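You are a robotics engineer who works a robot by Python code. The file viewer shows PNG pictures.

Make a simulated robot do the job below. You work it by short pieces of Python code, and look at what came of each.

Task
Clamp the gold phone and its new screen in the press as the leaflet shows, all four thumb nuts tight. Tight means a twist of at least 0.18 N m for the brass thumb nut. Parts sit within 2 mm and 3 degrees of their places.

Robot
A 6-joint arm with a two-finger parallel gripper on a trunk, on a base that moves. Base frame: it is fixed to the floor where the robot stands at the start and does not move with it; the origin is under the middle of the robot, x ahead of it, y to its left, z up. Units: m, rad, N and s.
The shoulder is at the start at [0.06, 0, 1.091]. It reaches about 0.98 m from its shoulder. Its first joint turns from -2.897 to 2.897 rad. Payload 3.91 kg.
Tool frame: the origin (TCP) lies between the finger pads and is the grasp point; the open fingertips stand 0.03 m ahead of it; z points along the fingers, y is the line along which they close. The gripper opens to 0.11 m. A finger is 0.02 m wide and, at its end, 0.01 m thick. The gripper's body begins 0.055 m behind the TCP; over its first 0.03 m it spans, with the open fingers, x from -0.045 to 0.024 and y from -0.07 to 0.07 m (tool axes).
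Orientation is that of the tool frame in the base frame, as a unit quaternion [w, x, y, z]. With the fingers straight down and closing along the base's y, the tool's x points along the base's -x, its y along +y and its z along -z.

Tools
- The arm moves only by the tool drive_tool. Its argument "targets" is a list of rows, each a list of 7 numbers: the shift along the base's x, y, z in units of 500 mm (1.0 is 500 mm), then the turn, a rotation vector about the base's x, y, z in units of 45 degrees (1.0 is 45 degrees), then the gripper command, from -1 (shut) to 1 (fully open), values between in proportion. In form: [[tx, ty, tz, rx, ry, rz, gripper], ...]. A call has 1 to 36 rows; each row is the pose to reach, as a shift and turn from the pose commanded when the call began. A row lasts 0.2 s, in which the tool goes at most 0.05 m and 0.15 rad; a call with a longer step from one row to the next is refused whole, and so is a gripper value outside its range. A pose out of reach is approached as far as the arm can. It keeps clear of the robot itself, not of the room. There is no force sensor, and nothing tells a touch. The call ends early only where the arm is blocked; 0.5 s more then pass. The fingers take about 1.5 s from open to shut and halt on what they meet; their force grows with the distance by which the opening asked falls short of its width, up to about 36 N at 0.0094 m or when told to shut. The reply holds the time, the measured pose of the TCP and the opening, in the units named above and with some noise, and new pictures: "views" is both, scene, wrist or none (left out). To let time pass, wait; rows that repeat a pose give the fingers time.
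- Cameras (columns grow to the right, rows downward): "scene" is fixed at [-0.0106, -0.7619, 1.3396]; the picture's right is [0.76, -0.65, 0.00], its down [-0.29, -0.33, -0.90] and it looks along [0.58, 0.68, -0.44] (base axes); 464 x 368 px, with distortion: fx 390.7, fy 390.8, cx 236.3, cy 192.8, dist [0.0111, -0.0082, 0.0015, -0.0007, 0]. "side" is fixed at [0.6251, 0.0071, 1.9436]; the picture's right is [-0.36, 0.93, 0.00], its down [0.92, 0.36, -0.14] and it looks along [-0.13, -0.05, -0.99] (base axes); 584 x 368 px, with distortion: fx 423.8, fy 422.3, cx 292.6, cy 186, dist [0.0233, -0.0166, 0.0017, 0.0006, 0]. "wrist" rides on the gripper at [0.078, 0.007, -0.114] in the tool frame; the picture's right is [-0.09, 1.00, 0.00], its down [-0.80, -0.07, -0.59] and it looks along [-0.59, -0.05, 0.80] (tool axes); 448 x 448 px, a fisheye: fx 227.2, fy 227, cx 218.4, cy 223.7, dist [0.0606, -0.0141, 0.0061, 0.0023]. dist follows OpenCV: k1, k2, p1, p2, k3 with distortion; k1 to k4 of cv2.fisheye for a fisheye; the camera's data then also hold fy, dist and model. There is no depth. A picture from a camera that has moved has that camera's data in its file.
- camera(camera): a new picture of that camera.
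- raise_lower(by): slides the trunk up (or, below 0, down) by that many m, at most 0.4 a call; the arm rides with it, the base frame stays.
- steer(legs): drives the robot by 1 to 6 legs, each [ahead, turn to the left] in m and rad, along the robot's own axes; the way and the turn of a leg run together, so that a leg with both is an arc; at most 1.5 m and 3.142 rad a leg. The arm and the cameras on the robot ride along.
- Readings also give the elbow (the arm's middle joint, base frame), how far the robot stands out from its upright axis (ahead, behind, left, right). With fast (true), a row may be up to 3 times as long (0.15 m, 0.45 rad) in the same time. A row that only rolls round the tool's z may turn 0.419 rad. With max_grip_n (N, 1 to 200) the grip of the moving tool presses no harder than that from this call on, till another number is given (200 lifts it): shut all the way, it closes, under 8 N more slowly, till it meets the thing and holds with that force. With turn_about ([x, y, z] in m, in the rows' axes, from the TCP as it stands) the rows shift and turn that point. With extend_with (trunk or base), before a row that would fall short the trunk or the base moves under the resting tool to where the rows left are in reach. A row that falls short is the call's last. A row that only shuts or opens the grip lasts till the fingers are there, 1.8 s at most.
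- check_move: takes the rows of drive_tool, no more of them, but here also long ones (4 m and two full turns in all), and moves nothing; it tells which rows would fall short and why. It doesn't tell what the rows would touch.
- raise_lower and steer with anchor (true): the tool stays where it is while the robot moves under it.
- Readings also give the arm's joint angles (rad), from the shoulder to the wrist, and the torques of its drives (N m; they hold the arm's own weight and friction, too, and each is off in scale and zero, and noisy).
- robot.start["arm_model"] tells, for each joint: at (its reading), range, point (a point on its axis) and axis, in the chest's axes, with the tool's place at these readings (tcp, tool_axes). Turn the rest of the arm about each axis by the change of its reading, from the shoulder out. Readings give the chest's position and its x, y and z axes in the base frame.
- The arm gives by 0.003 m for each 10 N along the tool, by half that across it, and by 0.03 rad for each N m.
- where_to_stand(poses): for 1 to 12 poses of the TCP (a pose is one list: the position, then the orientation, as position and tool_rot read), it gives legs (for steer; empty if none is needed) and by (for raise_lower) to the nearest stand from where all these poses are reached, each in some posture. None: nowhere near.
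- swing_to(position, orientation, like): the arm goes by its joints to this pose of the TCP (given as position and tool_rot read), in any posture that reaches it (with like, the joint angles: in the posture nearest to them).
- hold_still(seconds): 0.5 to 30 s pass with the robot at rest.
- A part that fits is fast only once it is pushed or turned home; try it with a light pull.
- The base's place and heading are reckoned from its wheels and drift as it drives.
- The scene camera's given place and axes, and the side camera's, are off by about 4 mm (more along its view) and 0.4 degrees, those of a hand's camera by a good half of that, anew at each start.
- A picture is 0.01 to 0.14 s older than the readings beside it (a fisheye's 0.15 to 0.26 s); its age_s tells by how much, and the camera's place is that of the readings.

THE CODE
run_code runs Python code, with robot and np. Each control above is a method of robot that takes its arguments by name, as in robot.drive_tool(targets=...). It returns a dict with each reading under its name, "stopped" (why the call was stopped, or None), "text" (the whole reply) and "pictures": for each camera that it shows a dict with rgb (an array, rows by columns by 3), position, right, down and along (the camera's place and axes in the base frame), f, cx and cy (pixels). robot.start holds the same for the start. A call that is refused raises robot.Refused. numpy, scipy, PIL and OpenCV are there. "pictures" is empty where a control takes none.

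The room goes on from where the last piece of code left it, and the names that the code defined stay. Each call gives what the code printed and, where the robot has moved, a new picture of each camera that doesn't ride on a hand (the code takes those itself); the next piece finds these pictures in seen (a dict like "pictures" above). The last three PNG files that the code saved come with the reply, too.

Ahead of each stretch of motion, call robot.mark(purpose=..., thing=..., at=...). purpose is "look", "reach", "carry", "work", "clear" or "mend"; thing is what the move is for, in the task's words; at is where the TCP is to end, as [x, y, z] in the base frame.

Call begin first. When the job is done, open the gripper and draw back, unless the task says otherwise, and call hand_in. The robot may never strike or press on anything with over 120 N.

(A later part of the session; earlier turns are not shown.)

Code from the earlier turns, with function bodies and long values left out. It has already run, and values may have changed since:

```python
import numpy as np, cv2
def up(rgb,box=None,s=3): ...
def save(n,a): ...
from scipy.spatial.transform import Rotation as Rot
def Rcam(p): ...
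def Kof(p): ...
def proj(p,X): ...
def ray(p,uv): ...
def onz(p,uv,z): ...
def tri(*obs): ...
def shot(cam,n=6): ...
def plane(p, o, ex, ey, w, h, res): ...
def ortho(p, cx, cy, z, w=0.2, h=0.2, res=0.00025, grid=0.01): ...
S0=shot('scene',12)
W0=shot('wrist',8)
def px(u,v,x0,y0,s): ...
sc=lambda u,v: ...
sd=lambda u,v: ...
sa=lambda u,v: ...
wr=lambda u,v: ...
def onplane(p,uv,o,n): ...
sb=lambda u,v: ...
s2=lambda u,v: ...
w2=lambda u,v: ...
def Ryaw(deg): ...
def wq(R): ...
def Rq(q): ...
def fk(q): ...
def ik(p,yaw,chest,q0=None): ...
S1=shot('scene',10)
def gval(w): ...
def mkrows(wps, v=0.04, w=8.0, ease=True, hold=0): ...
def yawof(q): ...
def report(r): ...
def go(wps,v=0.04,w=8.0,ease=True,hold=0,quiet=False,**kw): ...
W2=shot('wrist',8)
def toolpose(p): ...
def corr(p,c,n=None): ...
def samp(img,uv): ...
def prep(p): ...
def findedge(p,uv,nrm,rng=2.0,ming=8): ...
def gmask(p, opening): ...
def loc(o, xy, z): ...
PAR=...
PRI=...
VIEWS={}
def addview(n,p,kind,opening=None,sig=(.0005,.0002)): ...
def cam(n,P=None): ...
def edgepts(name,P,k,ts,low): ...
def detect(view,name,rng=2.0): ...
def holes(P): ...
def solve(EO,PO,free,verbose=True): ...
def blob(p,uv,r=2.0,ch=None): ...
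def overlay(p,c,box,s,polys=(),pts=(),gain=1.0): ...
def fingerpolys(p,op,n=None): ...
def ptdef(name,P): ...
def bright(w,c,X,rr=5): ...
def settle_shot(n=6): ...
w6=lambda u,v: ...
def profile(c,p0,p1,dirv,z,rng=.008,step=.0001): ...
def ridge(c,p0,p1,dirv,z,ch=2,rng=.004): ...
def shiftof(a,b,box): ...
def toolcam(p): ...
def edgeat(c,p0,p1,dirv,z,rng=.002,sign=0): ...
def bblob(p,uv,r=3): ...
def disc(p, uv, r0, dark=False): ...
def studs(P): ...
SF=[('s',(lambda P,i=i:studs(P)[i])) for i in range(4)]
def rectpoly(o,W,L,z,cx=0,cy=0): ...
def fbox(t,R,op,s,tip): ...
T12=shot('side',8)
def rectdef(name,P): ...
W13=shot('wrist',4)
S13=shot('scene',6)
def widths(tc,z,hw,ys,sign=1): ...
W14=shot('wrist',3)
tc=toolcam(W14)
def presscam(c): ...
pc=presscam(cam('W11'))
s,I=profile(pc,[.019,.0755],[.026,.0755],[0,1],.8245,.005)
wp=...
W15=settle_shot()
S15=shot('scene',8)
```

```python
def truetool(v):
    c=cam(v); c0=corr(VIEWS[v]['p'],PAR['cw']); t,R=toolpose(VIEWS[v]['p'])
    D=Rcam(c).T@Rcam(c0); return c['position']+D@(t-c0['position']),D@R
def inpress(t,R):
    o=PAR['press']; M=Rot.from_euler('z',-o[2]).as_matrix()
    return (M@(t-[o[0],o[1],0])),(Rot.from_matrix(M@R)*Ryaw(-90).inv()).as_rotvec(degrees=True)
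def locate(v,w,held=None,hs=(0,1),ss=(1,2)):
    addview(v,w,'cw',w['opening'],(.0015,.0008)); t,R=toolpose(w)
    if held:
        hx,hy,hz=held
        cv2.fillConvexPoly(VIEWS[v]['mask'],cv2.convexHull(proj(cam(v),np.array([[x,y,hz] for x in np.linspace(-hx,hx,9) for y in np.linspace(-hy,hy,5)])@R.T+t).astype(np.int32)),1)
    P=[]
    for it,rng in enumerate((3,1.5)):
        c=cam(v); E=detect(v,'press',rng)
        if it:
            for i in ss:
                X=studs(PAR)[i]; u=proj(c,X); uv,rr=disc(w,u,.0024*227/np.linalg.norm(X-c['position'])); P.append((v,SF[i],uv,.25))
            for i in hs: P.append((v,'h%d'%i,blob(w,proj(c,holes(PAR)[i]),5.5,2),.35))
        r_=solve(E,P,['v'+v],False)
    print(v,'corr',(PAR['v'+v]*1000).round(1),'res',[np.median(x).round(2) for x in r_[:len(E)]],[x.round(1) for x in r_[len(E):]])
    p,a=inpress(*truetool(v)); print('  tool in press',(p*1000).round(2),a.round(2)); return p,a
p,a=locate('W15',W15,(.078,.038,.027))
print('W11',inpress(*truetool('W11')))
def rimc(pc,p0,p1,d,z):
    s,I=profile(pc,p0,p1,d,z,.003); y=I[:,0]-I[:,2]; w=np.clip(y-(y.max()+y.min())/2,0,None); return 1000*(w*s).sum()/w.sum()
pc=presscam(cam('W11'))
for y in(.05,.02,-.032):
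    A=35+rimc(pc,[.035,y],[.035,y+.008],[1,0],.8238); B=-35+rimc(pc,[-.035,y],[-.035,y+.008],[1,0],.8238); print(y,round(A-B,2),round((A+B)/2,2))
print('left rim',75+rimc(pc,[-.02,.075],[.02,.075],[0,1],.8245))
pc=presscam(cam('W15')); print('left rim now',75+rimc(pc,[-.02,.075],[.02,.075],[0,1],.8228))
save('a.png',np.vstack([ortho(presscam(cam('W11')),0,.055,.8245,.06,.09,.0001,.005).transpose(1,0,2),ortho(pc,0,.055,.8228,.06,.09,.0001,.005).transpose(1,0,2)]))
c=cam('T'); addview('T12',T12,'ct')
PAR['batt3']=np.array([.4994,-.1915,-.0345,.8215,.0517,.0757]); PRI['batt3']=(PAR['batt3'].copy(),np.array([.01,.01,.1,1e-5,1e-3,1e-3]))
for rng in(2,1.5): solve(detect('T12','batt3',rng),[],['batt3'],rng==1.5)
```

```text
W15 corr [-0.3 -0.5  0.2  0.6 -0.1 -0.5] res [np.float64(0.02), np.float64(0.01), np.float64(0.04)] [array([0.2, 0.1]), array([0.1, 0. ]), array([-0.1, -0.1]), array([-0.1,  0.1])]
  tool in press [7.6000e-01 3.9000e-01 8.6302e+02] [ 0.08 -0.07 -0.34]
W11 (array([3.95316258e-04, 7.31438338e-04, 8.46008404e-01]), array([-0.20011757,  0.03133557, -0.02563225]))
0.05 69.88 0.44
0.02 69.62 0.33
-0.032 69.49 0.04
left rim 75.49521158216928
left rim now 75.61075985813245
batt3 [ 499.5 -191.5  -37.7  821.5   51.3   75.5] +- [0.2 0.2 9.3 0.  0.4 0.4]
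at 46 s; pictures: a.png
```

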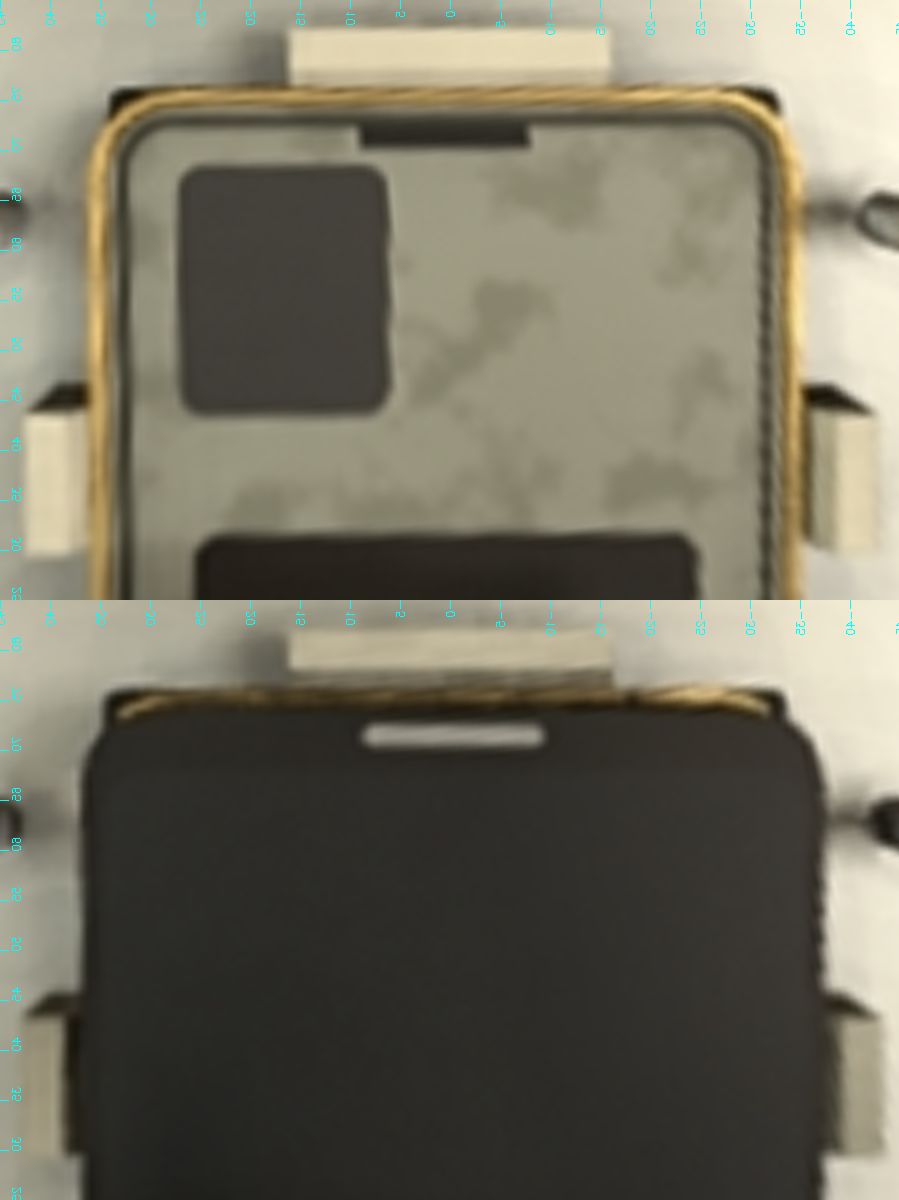

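```python
robot.mark(purpose='carry',thing='new screen',at=[0.4999,-0.1844,0.856])
r=go([([0.5011,-0.1847,0.8558],-92.58,None)],v=.003)
W16=settle_shot()
p,a=locate('W16',W16,(.078,.038,.027))
pc=presscam(cam('W16'))
save('a.png',ortho(pc,0,.015,.8228,.14,.09,.0001,.005))
```

```text
t 47.1 stopped None pos [0.5, -0.1841, 0.8559] cmd [ 0.5011 -0.1847  0.8558] rpy [-8.000e-02  8.000e-02 -9.292e+01] cmdyaw -92.58 open 0.0675
  q [0.469, 0.6, 0.0, 2.22, 0.005, 0.323, 1.145] tau [-0.82, -13.45, 0.06, -3.02, -0.06, -0.23, -0.14] chest [0.074, 0.0009, 1.0914]
tool [ 0.4987 -0.1845  0.8556] rpy [ 0.18  0.04 -0.22] read [0.5002, -0.1841, 0.8558] open 0.0675 tau [-0.26, -13.68, -0.03, -2.74, 0.03, -0.14, -0.13]
W16 corr [ 0.3  0.2  0.2  1.3 -0.1 -0.2] res [np.float64(-0.07), np.float64(0.1), np.float64(0.02)] [array([ 0.3, -0. ]), array([-0.,  0.]), array([-0. ,  0.1]), array([-0.1,  0. ])]
  tool in press [ 4.3000e-01 -1.6000e-01  8.5543e+02] [ 0.17  0.04 -0.84]
at 48 s; pictures: scene, side, a.png
```

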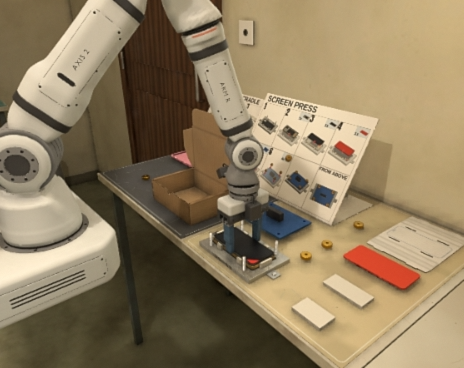

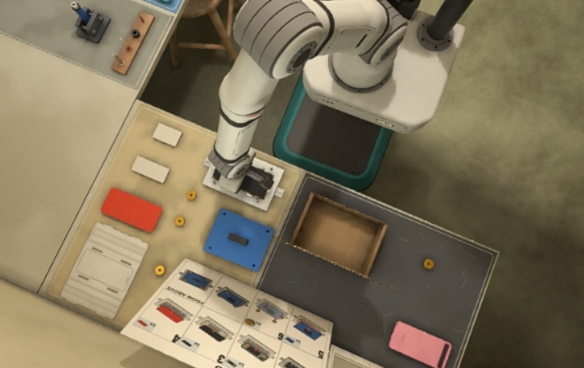

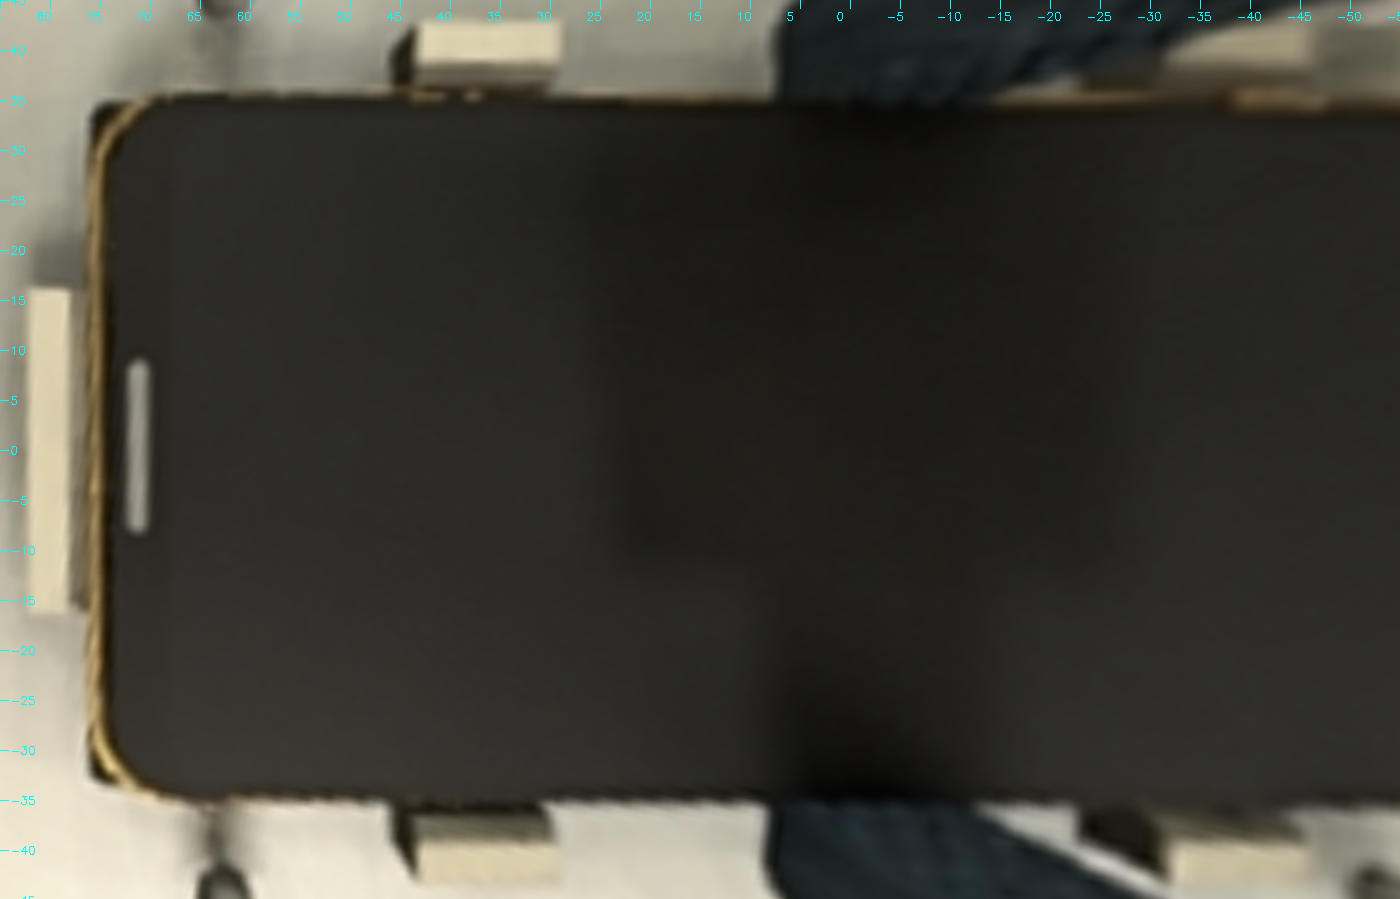

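```python
r=go([([0.5012,-0.1845,0.8543],-92.35,None)],v=.002)
robot.mark(purpose='clear',thing='new screen',at=[0.5,-0.184,0.885])
r=go([(None,None,0.082)],quiet=True)
r=go([([0.5012,-0.1845,0.885],None,None)],v=.015)
W17=settle_shot(); S17=shot('scene',8)
p,a=locate('W17',W17)
pc=presscam(cam('W17'))
save('a.png',ortho(pc,0,.0,.8235,.18,.1,.000125,.005)); save('b.png',up(S17['rgb'],(190,190,310,290),9))
```

```text
t 48.1 stopped None pos [0.4994, -0.1851, 0.8536] cmd [ 0.5012 -0.1845  0.8543] rpy [ -0.     0.16 -92.43] cmdyaw -92.35 open 0.0675
  q [0.469, 0.604, 0.0, 2.218, 0.005, 0.321, 1.138] tau [-0.61, -13.63, 0.1, -2.88, -0.01, -0.16, -0.14] chest [0.0742, 0.0008, 1.0914]
t 49.9 stopped None pos [0.4992, -0.1845, 0.885] cmd [ 0.5012 -0.1845  0.885 ] rpy [ 8.000e-02  8.000e-02 -9.243e+01] cmdyaw -92.35 open 0.0815
  q [0.468, 0.527, 0.0, 2.224, 0.003, 0.394, 1.14] tau [-0.38, -12.55, 0.03, -3.25, 0.06, -0.11, -0.12] chest [0.074, 0.0009, 1.0914]
tool [ 0.4998 -0.185   0.8857] rpy [0.07 0.02 0.01] read [0.4993, -0.1846, 0.8847] open 0.0815 tau [-0.15, -12.62, 0.01, -3.11, 0.06, -0.19, -0.12]
W17 corr [-0.6 -0.1 -0.3  0.4  0.6 -0.7] res [np.float64(0.04), np.float64(-0.05), np.float64(0.07)] [array([0.1, 0. ]), array([0., 0.]), array([-0.1, -0. ]), array([-0.1,  0.1])]
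  tool in press [6.5000e-01 1.6000e-01 8.8492e+02] [ 0.11  0.03 -0.34]
at 50 s; pictures: scene, side, a.png, b.png
```

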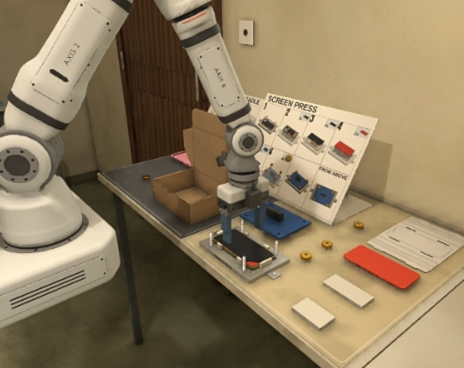

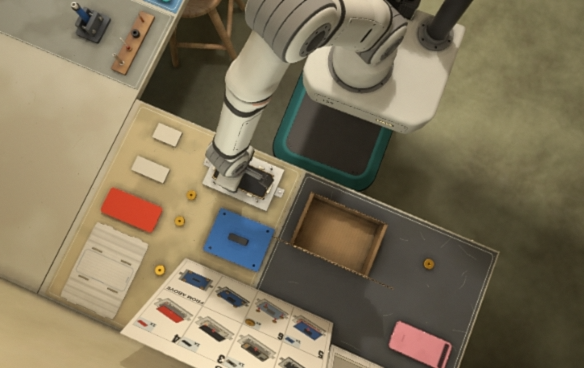

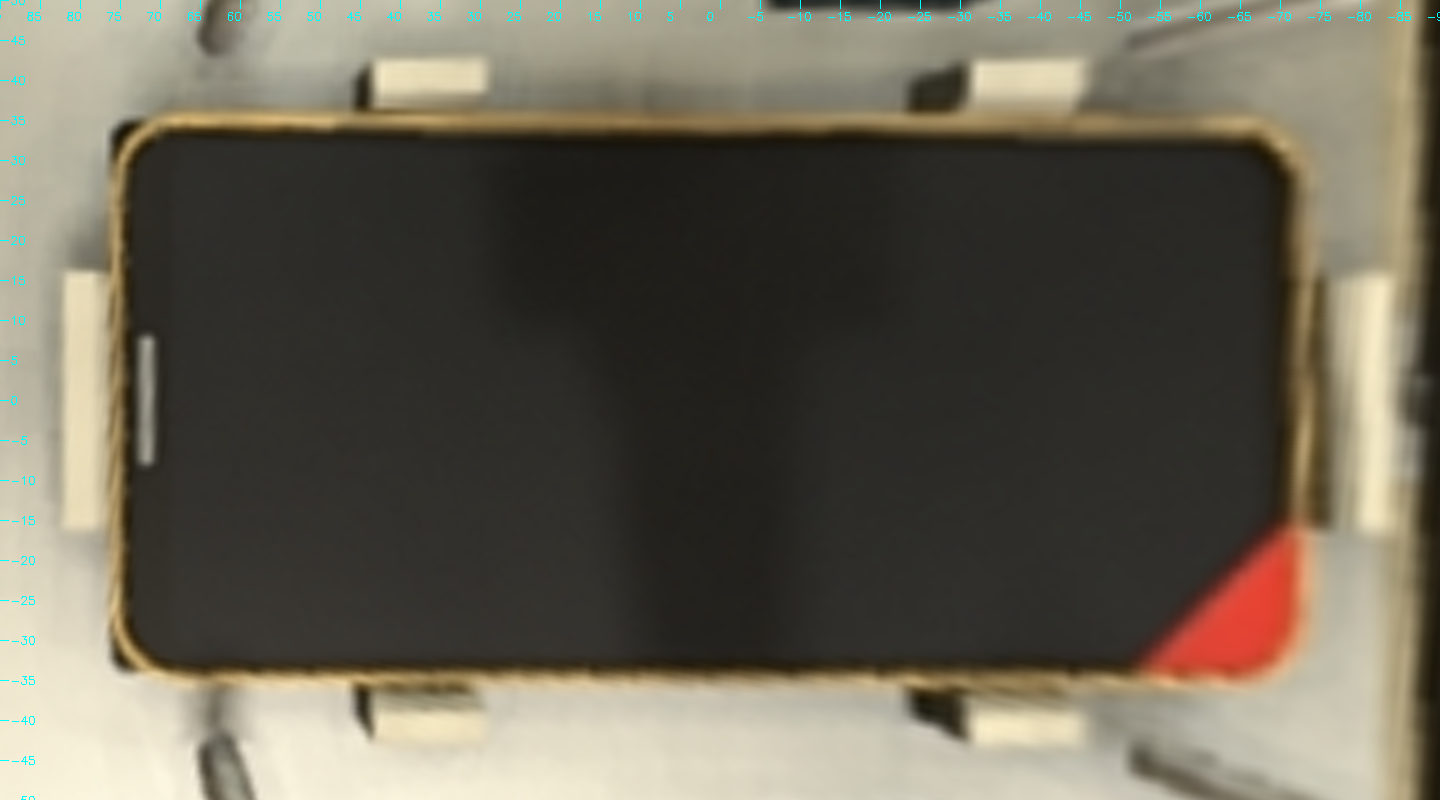

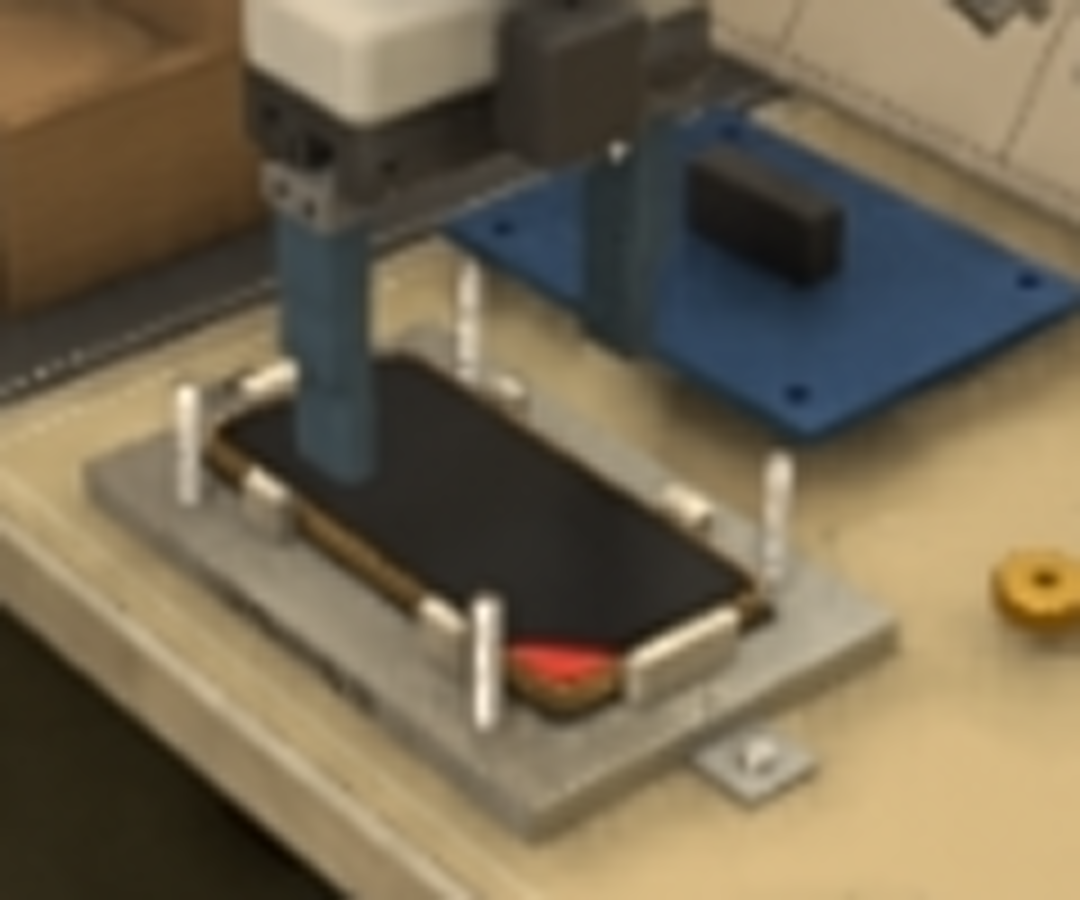

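```python
robot.mark(purpose='reach',thing='red pad',at=[0.6892,-0.4275,0.838])
wp=[([0.53,-0.215,0.905],None,None),([0.665,-0.40,0.895],-91.5,None),([0.6906,-0.4275,0.86],-91.5,0.081),([0.6906,-0.4275,0.8385],-91.5,0.080)]
r=go(wp,[.025,.042,.025,.009])
r=go([(None,None,0.0)],max_grip_n=18)
W18=shot('wrist',4); print(toolpose(W18)[0])
tc=toolcam(W18)
for z in(-.024,-.026,-.028): print(z,*widths(tc,z,.0355,(.045,.025,-.045),0),.075+edgeat(tc,[-.02,.075],[.02,.075],[0,1],z,.003,0))
save('a.png',up(W18['rgb'],(110,50,340,270),5))
```

```text
t 53.7 stopped None pos [0.688, -0.4272, 0.839] cmd [ 0.6906 -0.4275  0.8385] rpy [ 2.400e-01 -8.000e-02 -9.146e+01] cmdyaw -91.5 open 0.0807
  q [0.656, 1.124, 0.0, 1.07, 0.002, 0.942, 0.939] tau [-0.35, -21.18, 0.08, -5.66, 0.07, -0.09, -0.1] chest [0.0742, 0.0008, 1.0913]
t 54.7 stopped None pos [0.6884, -0.4272, 0.8391] cmd [ 0.6906 -0.4275  0.8385] rpy [ 8.000e-02 -8.000e-02 -9.146e+01] cmdyaw -91.5 open 0.0711
  q [0.656, 1.126, 0.0, 1.068, 0.002, 0.946, 0.939] tau [-0.67, -21.06, 0.01, -5.56, -0.02, -0.11, -0.08] chest [0.0741, 0.0008, 1.0914]
[ 0.68820669 -0.42800783  0.83803682]
-0.024 [70.67 70.74 70.42] [-0.21 -0.24 -0.28] 0.07526186720344727
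-0.026 [71.72 71.8  71.45] [-0.34 -0.37 -0.4 ] 0.07524693550513345
-0.028 [72.75 72.83 72.49] [-0.45 -0.48 -0.53] 0.07523326912412312
at 55 s; pictures: scene, side, a.png
```

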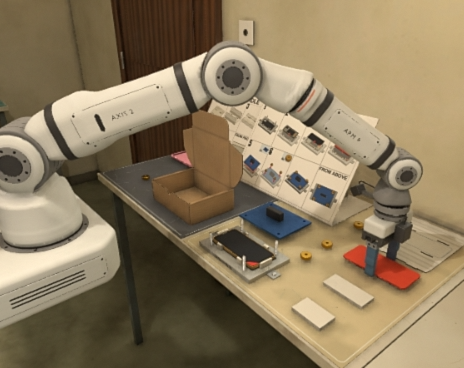

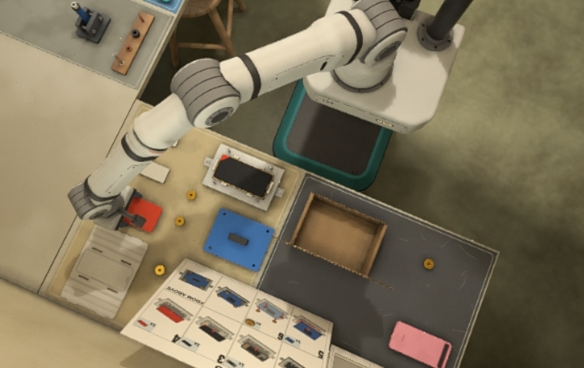

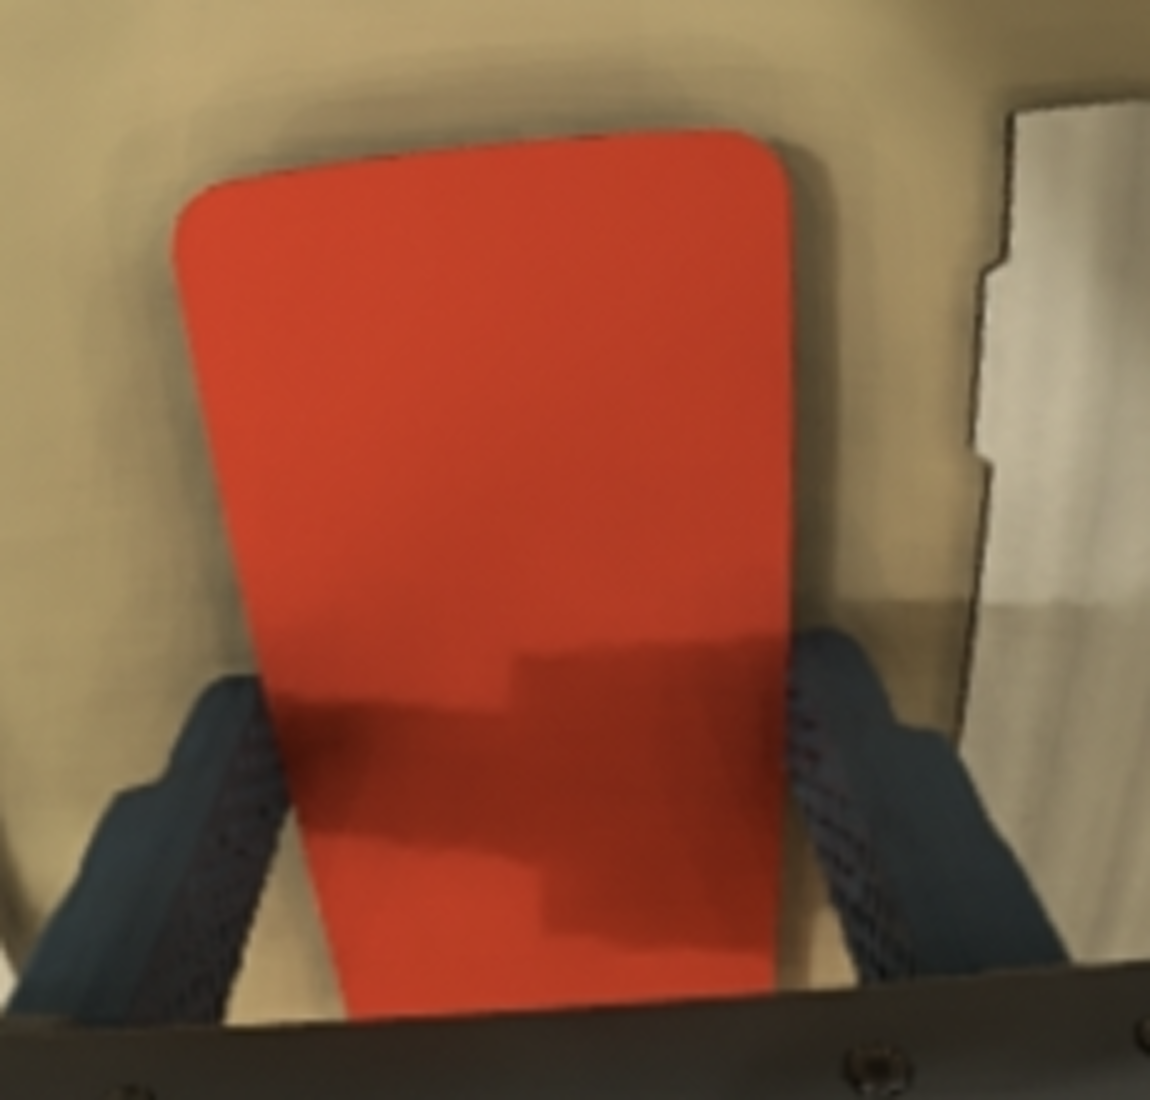

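```python
robot.mark(purpose='carry',thing='red pad',at=[0.4998,-0.1843,0.854])
wp=[([0.6906,-0.4275,0.852],None,None),([0.665,-0.40,0.887],None,None),([0.54,-0.245,0.905],-92,None),([0.503,-0.188,0.893],-92,None),([0.5010,-0.1843,0.876],-92,None),([0.5010,-0.1843,0.865],-92,None)]
r=go(wp,[.007,.022,.036,.026,.012,.007])
W19=settle_shot(); S19=shot('scene',6)
p,a=locate('W19',W19,(.078,.039,.025))
tc=toolcam(W19)
for z in(-.025,): print(z,*widths(tc,z,.0355,(.045,.015,-.028),0),.075+edgeat(tc,[-.02,.075],[.02,.075],[0,1],z,.003,0))
save('a.png',up(W19['rgb'],(60,0,420,270),3)); save('b.png',up(S19['rgb'],(190,190,310,290),8))
```

```text
t 58.4 stopped None pos [0.4996, -0.1842, 0.8649] cmd [ 0.501  -0.1843  0.865 ] rpy [ 9.000e-02 -2.400e-01 -9.211e+01] cmdyaw -92.0 open 0.0709
  q [0.468, 0.574, 0.0, 2.225, 0.0, 0.34, 1.138] tau [0.08, -13.5, 0.01, -2.96, 0.08, -0.21, -0.15] chest [0.0741, 0.0008, 1.0914]
tool [ 0.4986 -0.1855  0.8657] rpy [-0.12 -0.06 -0.04] read [0.4995, -0.1843, 0.8651] open 0.0709 tau [-0.4, -13.49, -0.02, -2.93, 0.05, -0.14, -0.14]
W19 corr [-0.7  0.4  0.3  1.1  0.9 -0.6] res [np.float64(0.0), np.float64(0.0), np.float64(0.08)] [array([ 0.1, -0. ]), array([-0. ,  0.1]), array([0., 0.]), array([-0. ,  0.2])]
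  tool in press [ 1.0000e-01 -9.0000e-02  8.6507e+02] [-0.07 -0.09 -0.07]
-0.025 [71.26 71.14 71.23] [-0.16 -0.2  -0.33] 0.07520463992712739
at 59 s; pictures: scene, side, a.png, b.png
```

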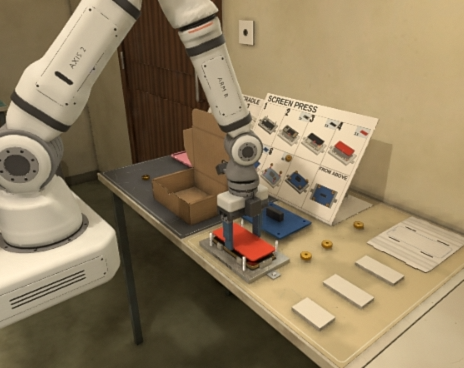

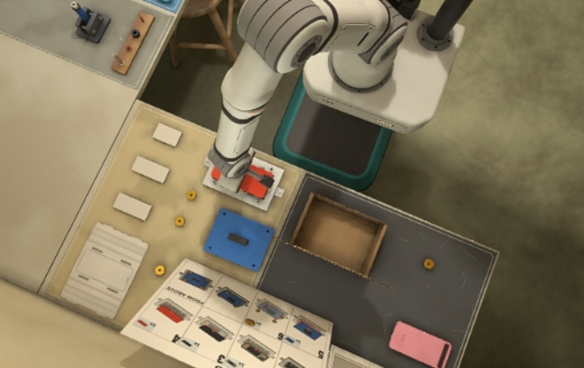

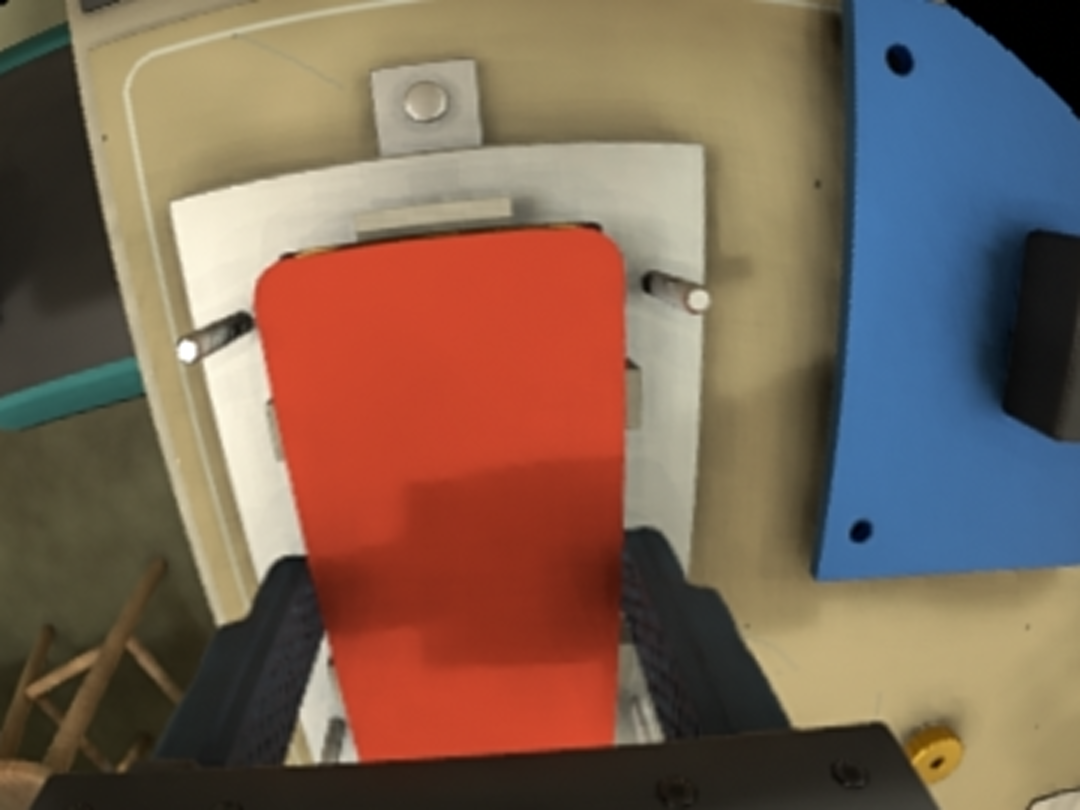

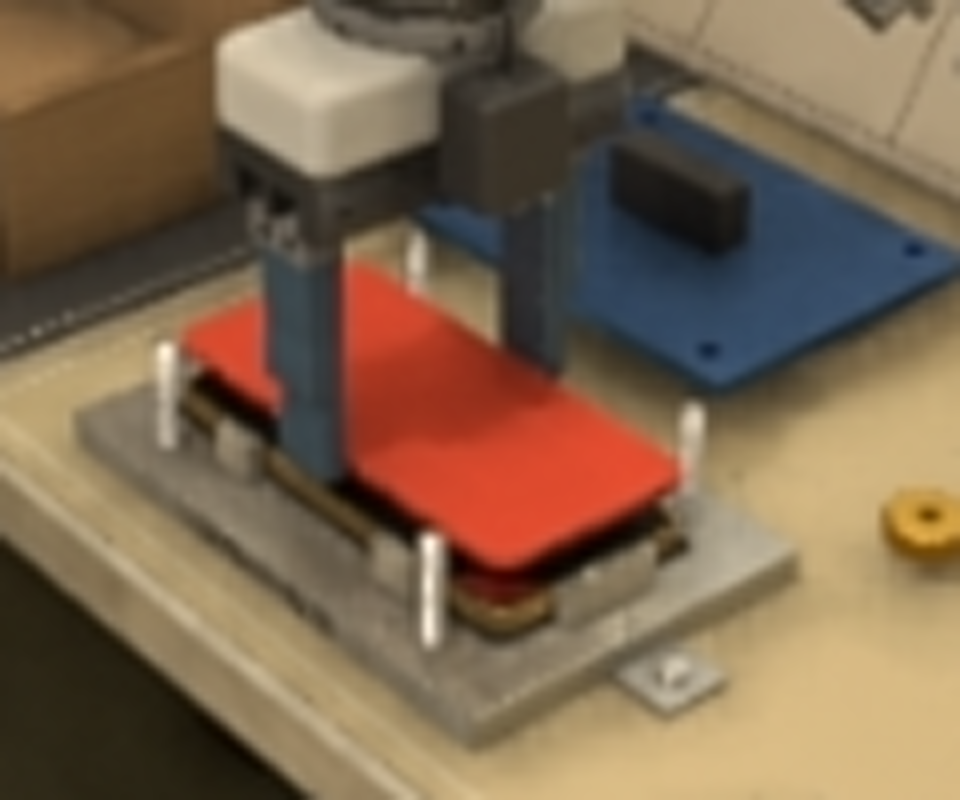

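```python
r=go([([0.5013,-0.1839,0.8535],-92,None)],v=.004)
robot.mark(purpose='clear',thing='red pad',at=[0.5,-0.184,0.888])
r=go([(None,None,0.084)],quiet=True)
r=go([([0.5013,-0.1839,0.888],None,None)],v=.015)
W20=settle_shot(); S20=shot('scene',8)
p,a=locate('W20',W20)
pc=presscam(cam('W20'))
save('a.png',ortho(pc,0,.0,.826,.18,.1,.000125,.005)); save('b.png',up(S20['rgb'],(190,190,310,290),9))
# wrist camera housing outline and the plate handle
t,R=toolpose(W0)
def boxpolys(C):
    C=np.array(C); return [C[[0,1,3,2,0]],C[[4,5,7,6,4]],C[[0,4]],C[[1,5]],C[[2,6]],C[[3,7]]]
Rc=Rcam(W0); C=[W0['position']+a_*Rc[0]+b_*Rc[1]+c_*Rc[2] for a_ in(-.02,.02) for b_ in(-.02,.02) for c_ in(0,-.035)]
print('housing in tool',((np.array(C)-t)@R).round(3).tolist())
A=overlay(S0,corr(S0,PAR['cs']),(145,25,235,105),8,boxpolys(C))
o=PAR['plate']; C=[loc(o,[a_,b_],o[3]+c_) for a_ in(-.008,.008) for b_ in(-.025,.025) for c_ in(0,.022)]
B=overlay(W2,cam('W2'),(310,70,400,150),8,boxpolys(C),gain=1.4); D=overlay(S1,cam('S'),(255,197,300,237),16,boxpolys(C),gain=1.4)
save('c.png',np.hstack([A,B,D]))
```

```text
t 60.0 stopped None pos [0.4991, -0.1847, 0.854] cmd [ 0.5013 -0.1839  0.8535] rpy [ 9.000e-02 -2.400e-01 -9.211e+01] cmdyaw -92.0 open 0.0709
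  q [0.466, 0.602, 0.0, 2.222, 0.0, 0.314, 1.138] tau [0.04, -13.44, 0.11, -2.54, 0.13, -0.24, -0.16] chest [0.074, 0.0008, 1.0914]
t 62.1 stopped None pos [0.5001, -0.1835, 0.8892] cmd [ 0.5013 -0.1839  0.888 ] rpy [ 9.000e-02 -2.400e-01 -9.211e+01] cmdyaw -92.0 open 0.084
  q [0.466, 0.517, 0.0, 2.227, 0.0, 0.394, 1.14] tau [-0.31, -12.86, 0.09, -3.0, 0.05, -0.09, -0.12] chest [0.0741, 0.0008, 1.0914]
tool [ 0.4993 -0.1845  0.8891] rpy [-0.14 -0.1  -0.1 ] read [0.4999, -0.1834, 0.8891] open 0.084 tau [-0.41, -12.51, 0.04, -3.19, 0.07, -0.18, -0.12]
W20 corr [-0.8  0.1 -0.5  0.6  0.7 -0.6] res [np.float64(-0.03), np.float64(-0.03), np.float64(0.04)] [array([0.1, 0.1]), array([0., 0.]), array([-0. , -0.1]), array([-0.1,  0. ])]
  tool in press [4.1000e-01 8.2000e-01 8.8843e+02] [-0.09 -0.11 -0.09]
housing in tool [[0.096, -0.012, -0.103], [0.116, -0.01, -0.131], [0.064, -0.014, -0.126], [0.084, -0.013, -0.155], [0.092, 0.028, -0.103], [0.113, 0.03, -0.131], [0.06, 0.026, -0.126], [0.081, 0.027, -0.155]]
at 63 s; pictures: scene, side, a.png, b.png
```

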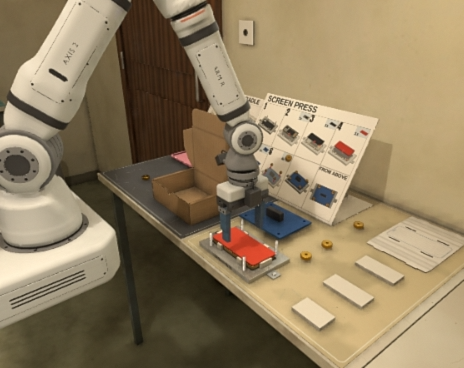

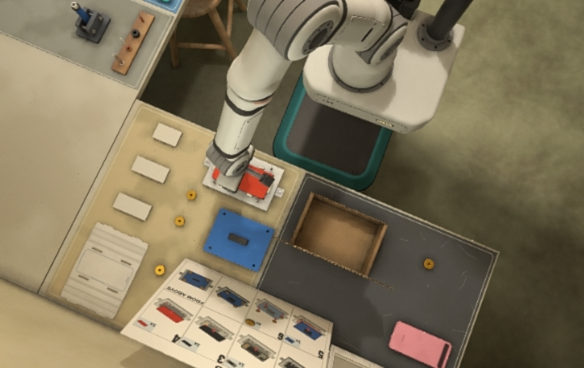

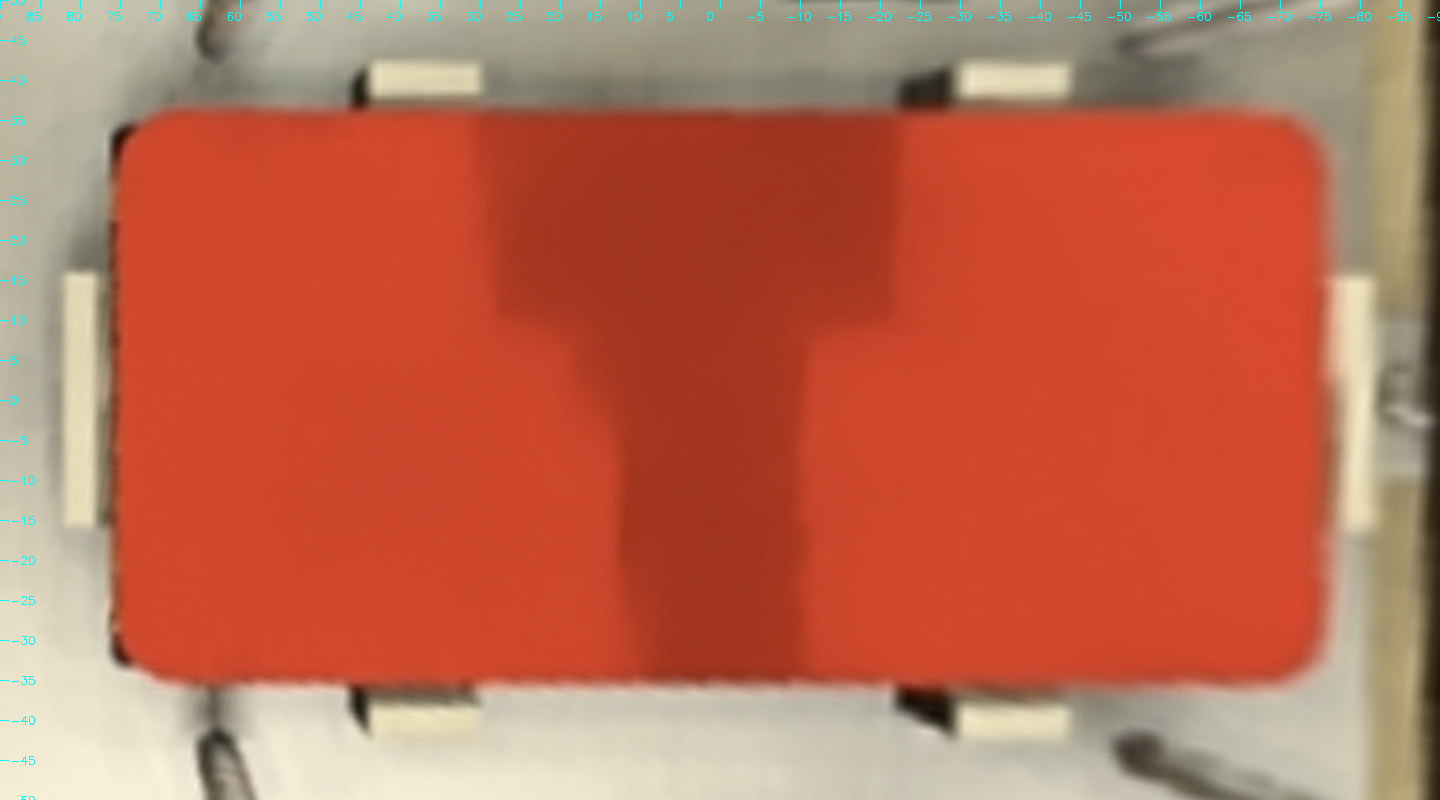

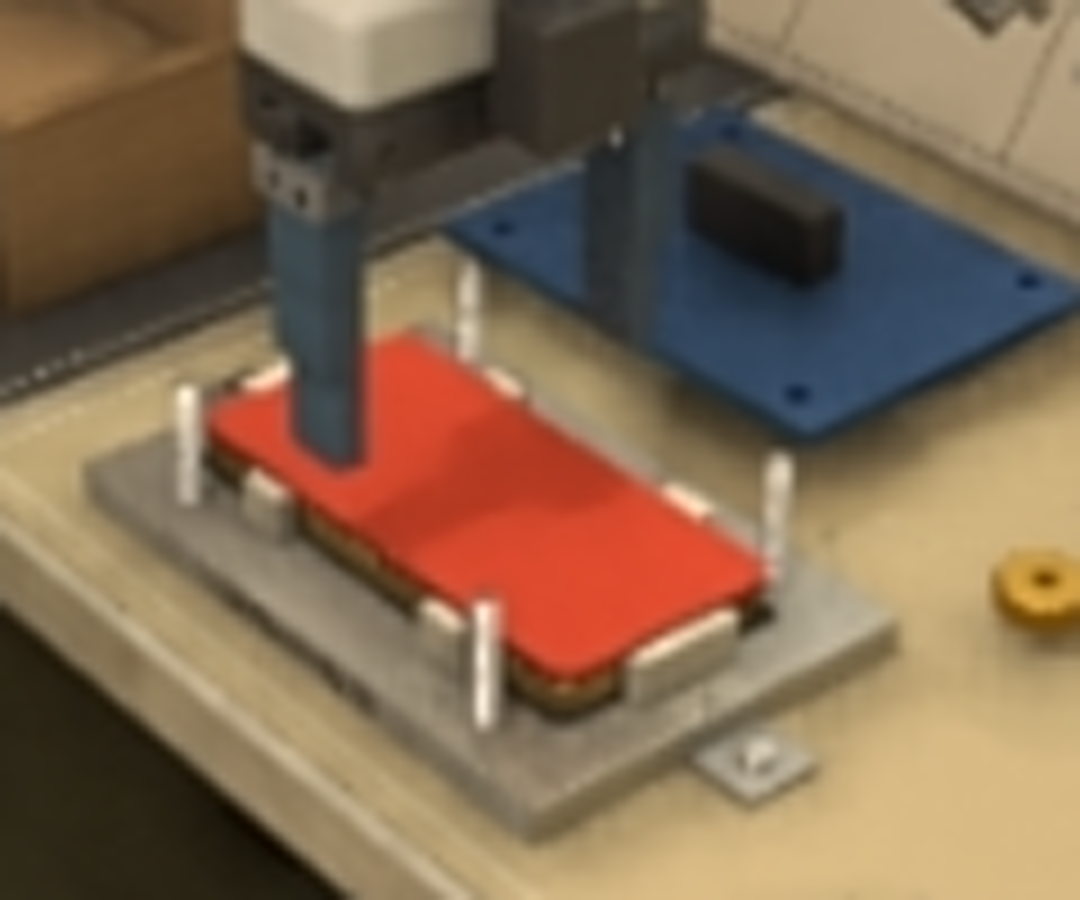

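View /workdir/runs/start0/c.png

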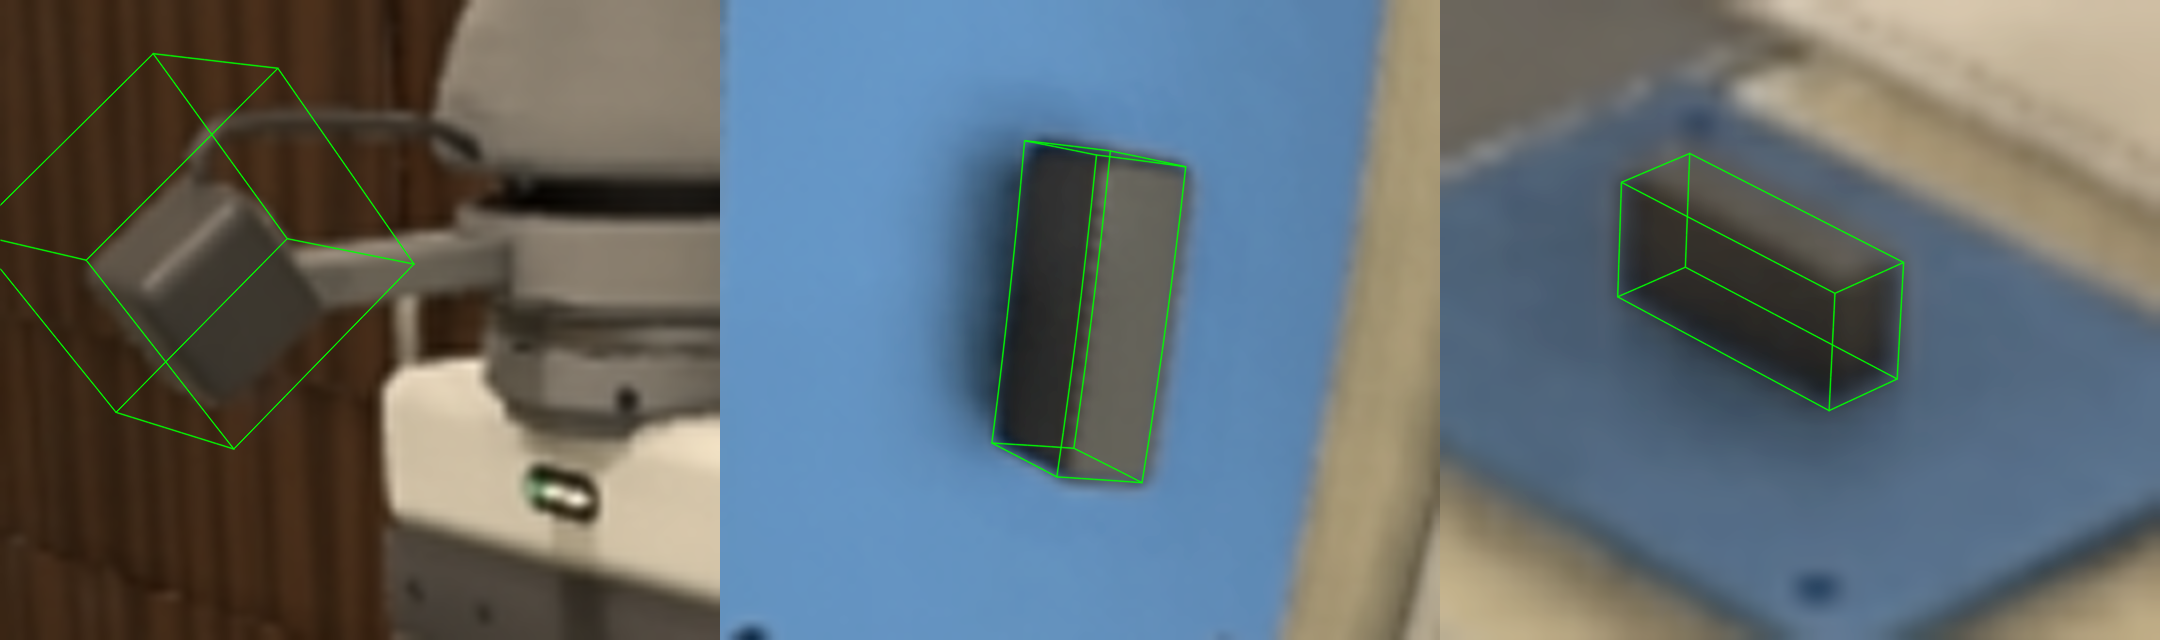

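```python
robot.mark(purpose='reach',thing='blue press plate',at=[0.6595,-0.1317,0.851])
wp=[([0.575,-0.183,0.903],-91.5,0.05),([0.648,-0.165,0.897],-90.7,0.036),([0.661,-0.1325,0.877],-90.63,0.034),([0.661,-0.1317,0.851],-90.63,0.032)]
r=go(wp,[.035,.035,.02,.01])
r=go([(None,None,0.0)],max_grip_n=34)
W21=shot('wrist',4); print(toolpose(W21)[0])
save('a.png',up(W21['rgb'],(60,0,420,270),4))
```

```text
t 64.9 stopped None pos [0.6599, -0.1312, 0.8508] cmd [ 0.661  -0.1317  0.851 ] rpy [-2.400e-01  8.000e-02 -9.065e+01] cmdyaw -90.63 open 0.0337
  q [0.246, 0.787, 0.0, 1.782, 0.002, 0.574, 1.335] tau [-0.71, -17.22, -0.01, -3.87, 0.13, -0.23, -0.14] chest [0.0742, 0.0008, 1.0914]
t 65.7 stopped None pos [0.6605, -0.1303, 0.8503] cmd [ 0.661  -0.1317  0.851 ] rpy [ -0.16   0.16 -90.65] cmdyaw -90.63 open 0.0174
  q [0.244, 0.787, 0.0, 1.782, 0.0, 0.576, 1.335] tau [-0.48, -17.09, 0.1, -3.86, 0.35, -0.46, -0.22] chest [0.074, 0.0009, 1.0914]
[ 0.66020044 -0.13127704  0.85225304]
at 66 s; pictures: scene, side, a.png
```

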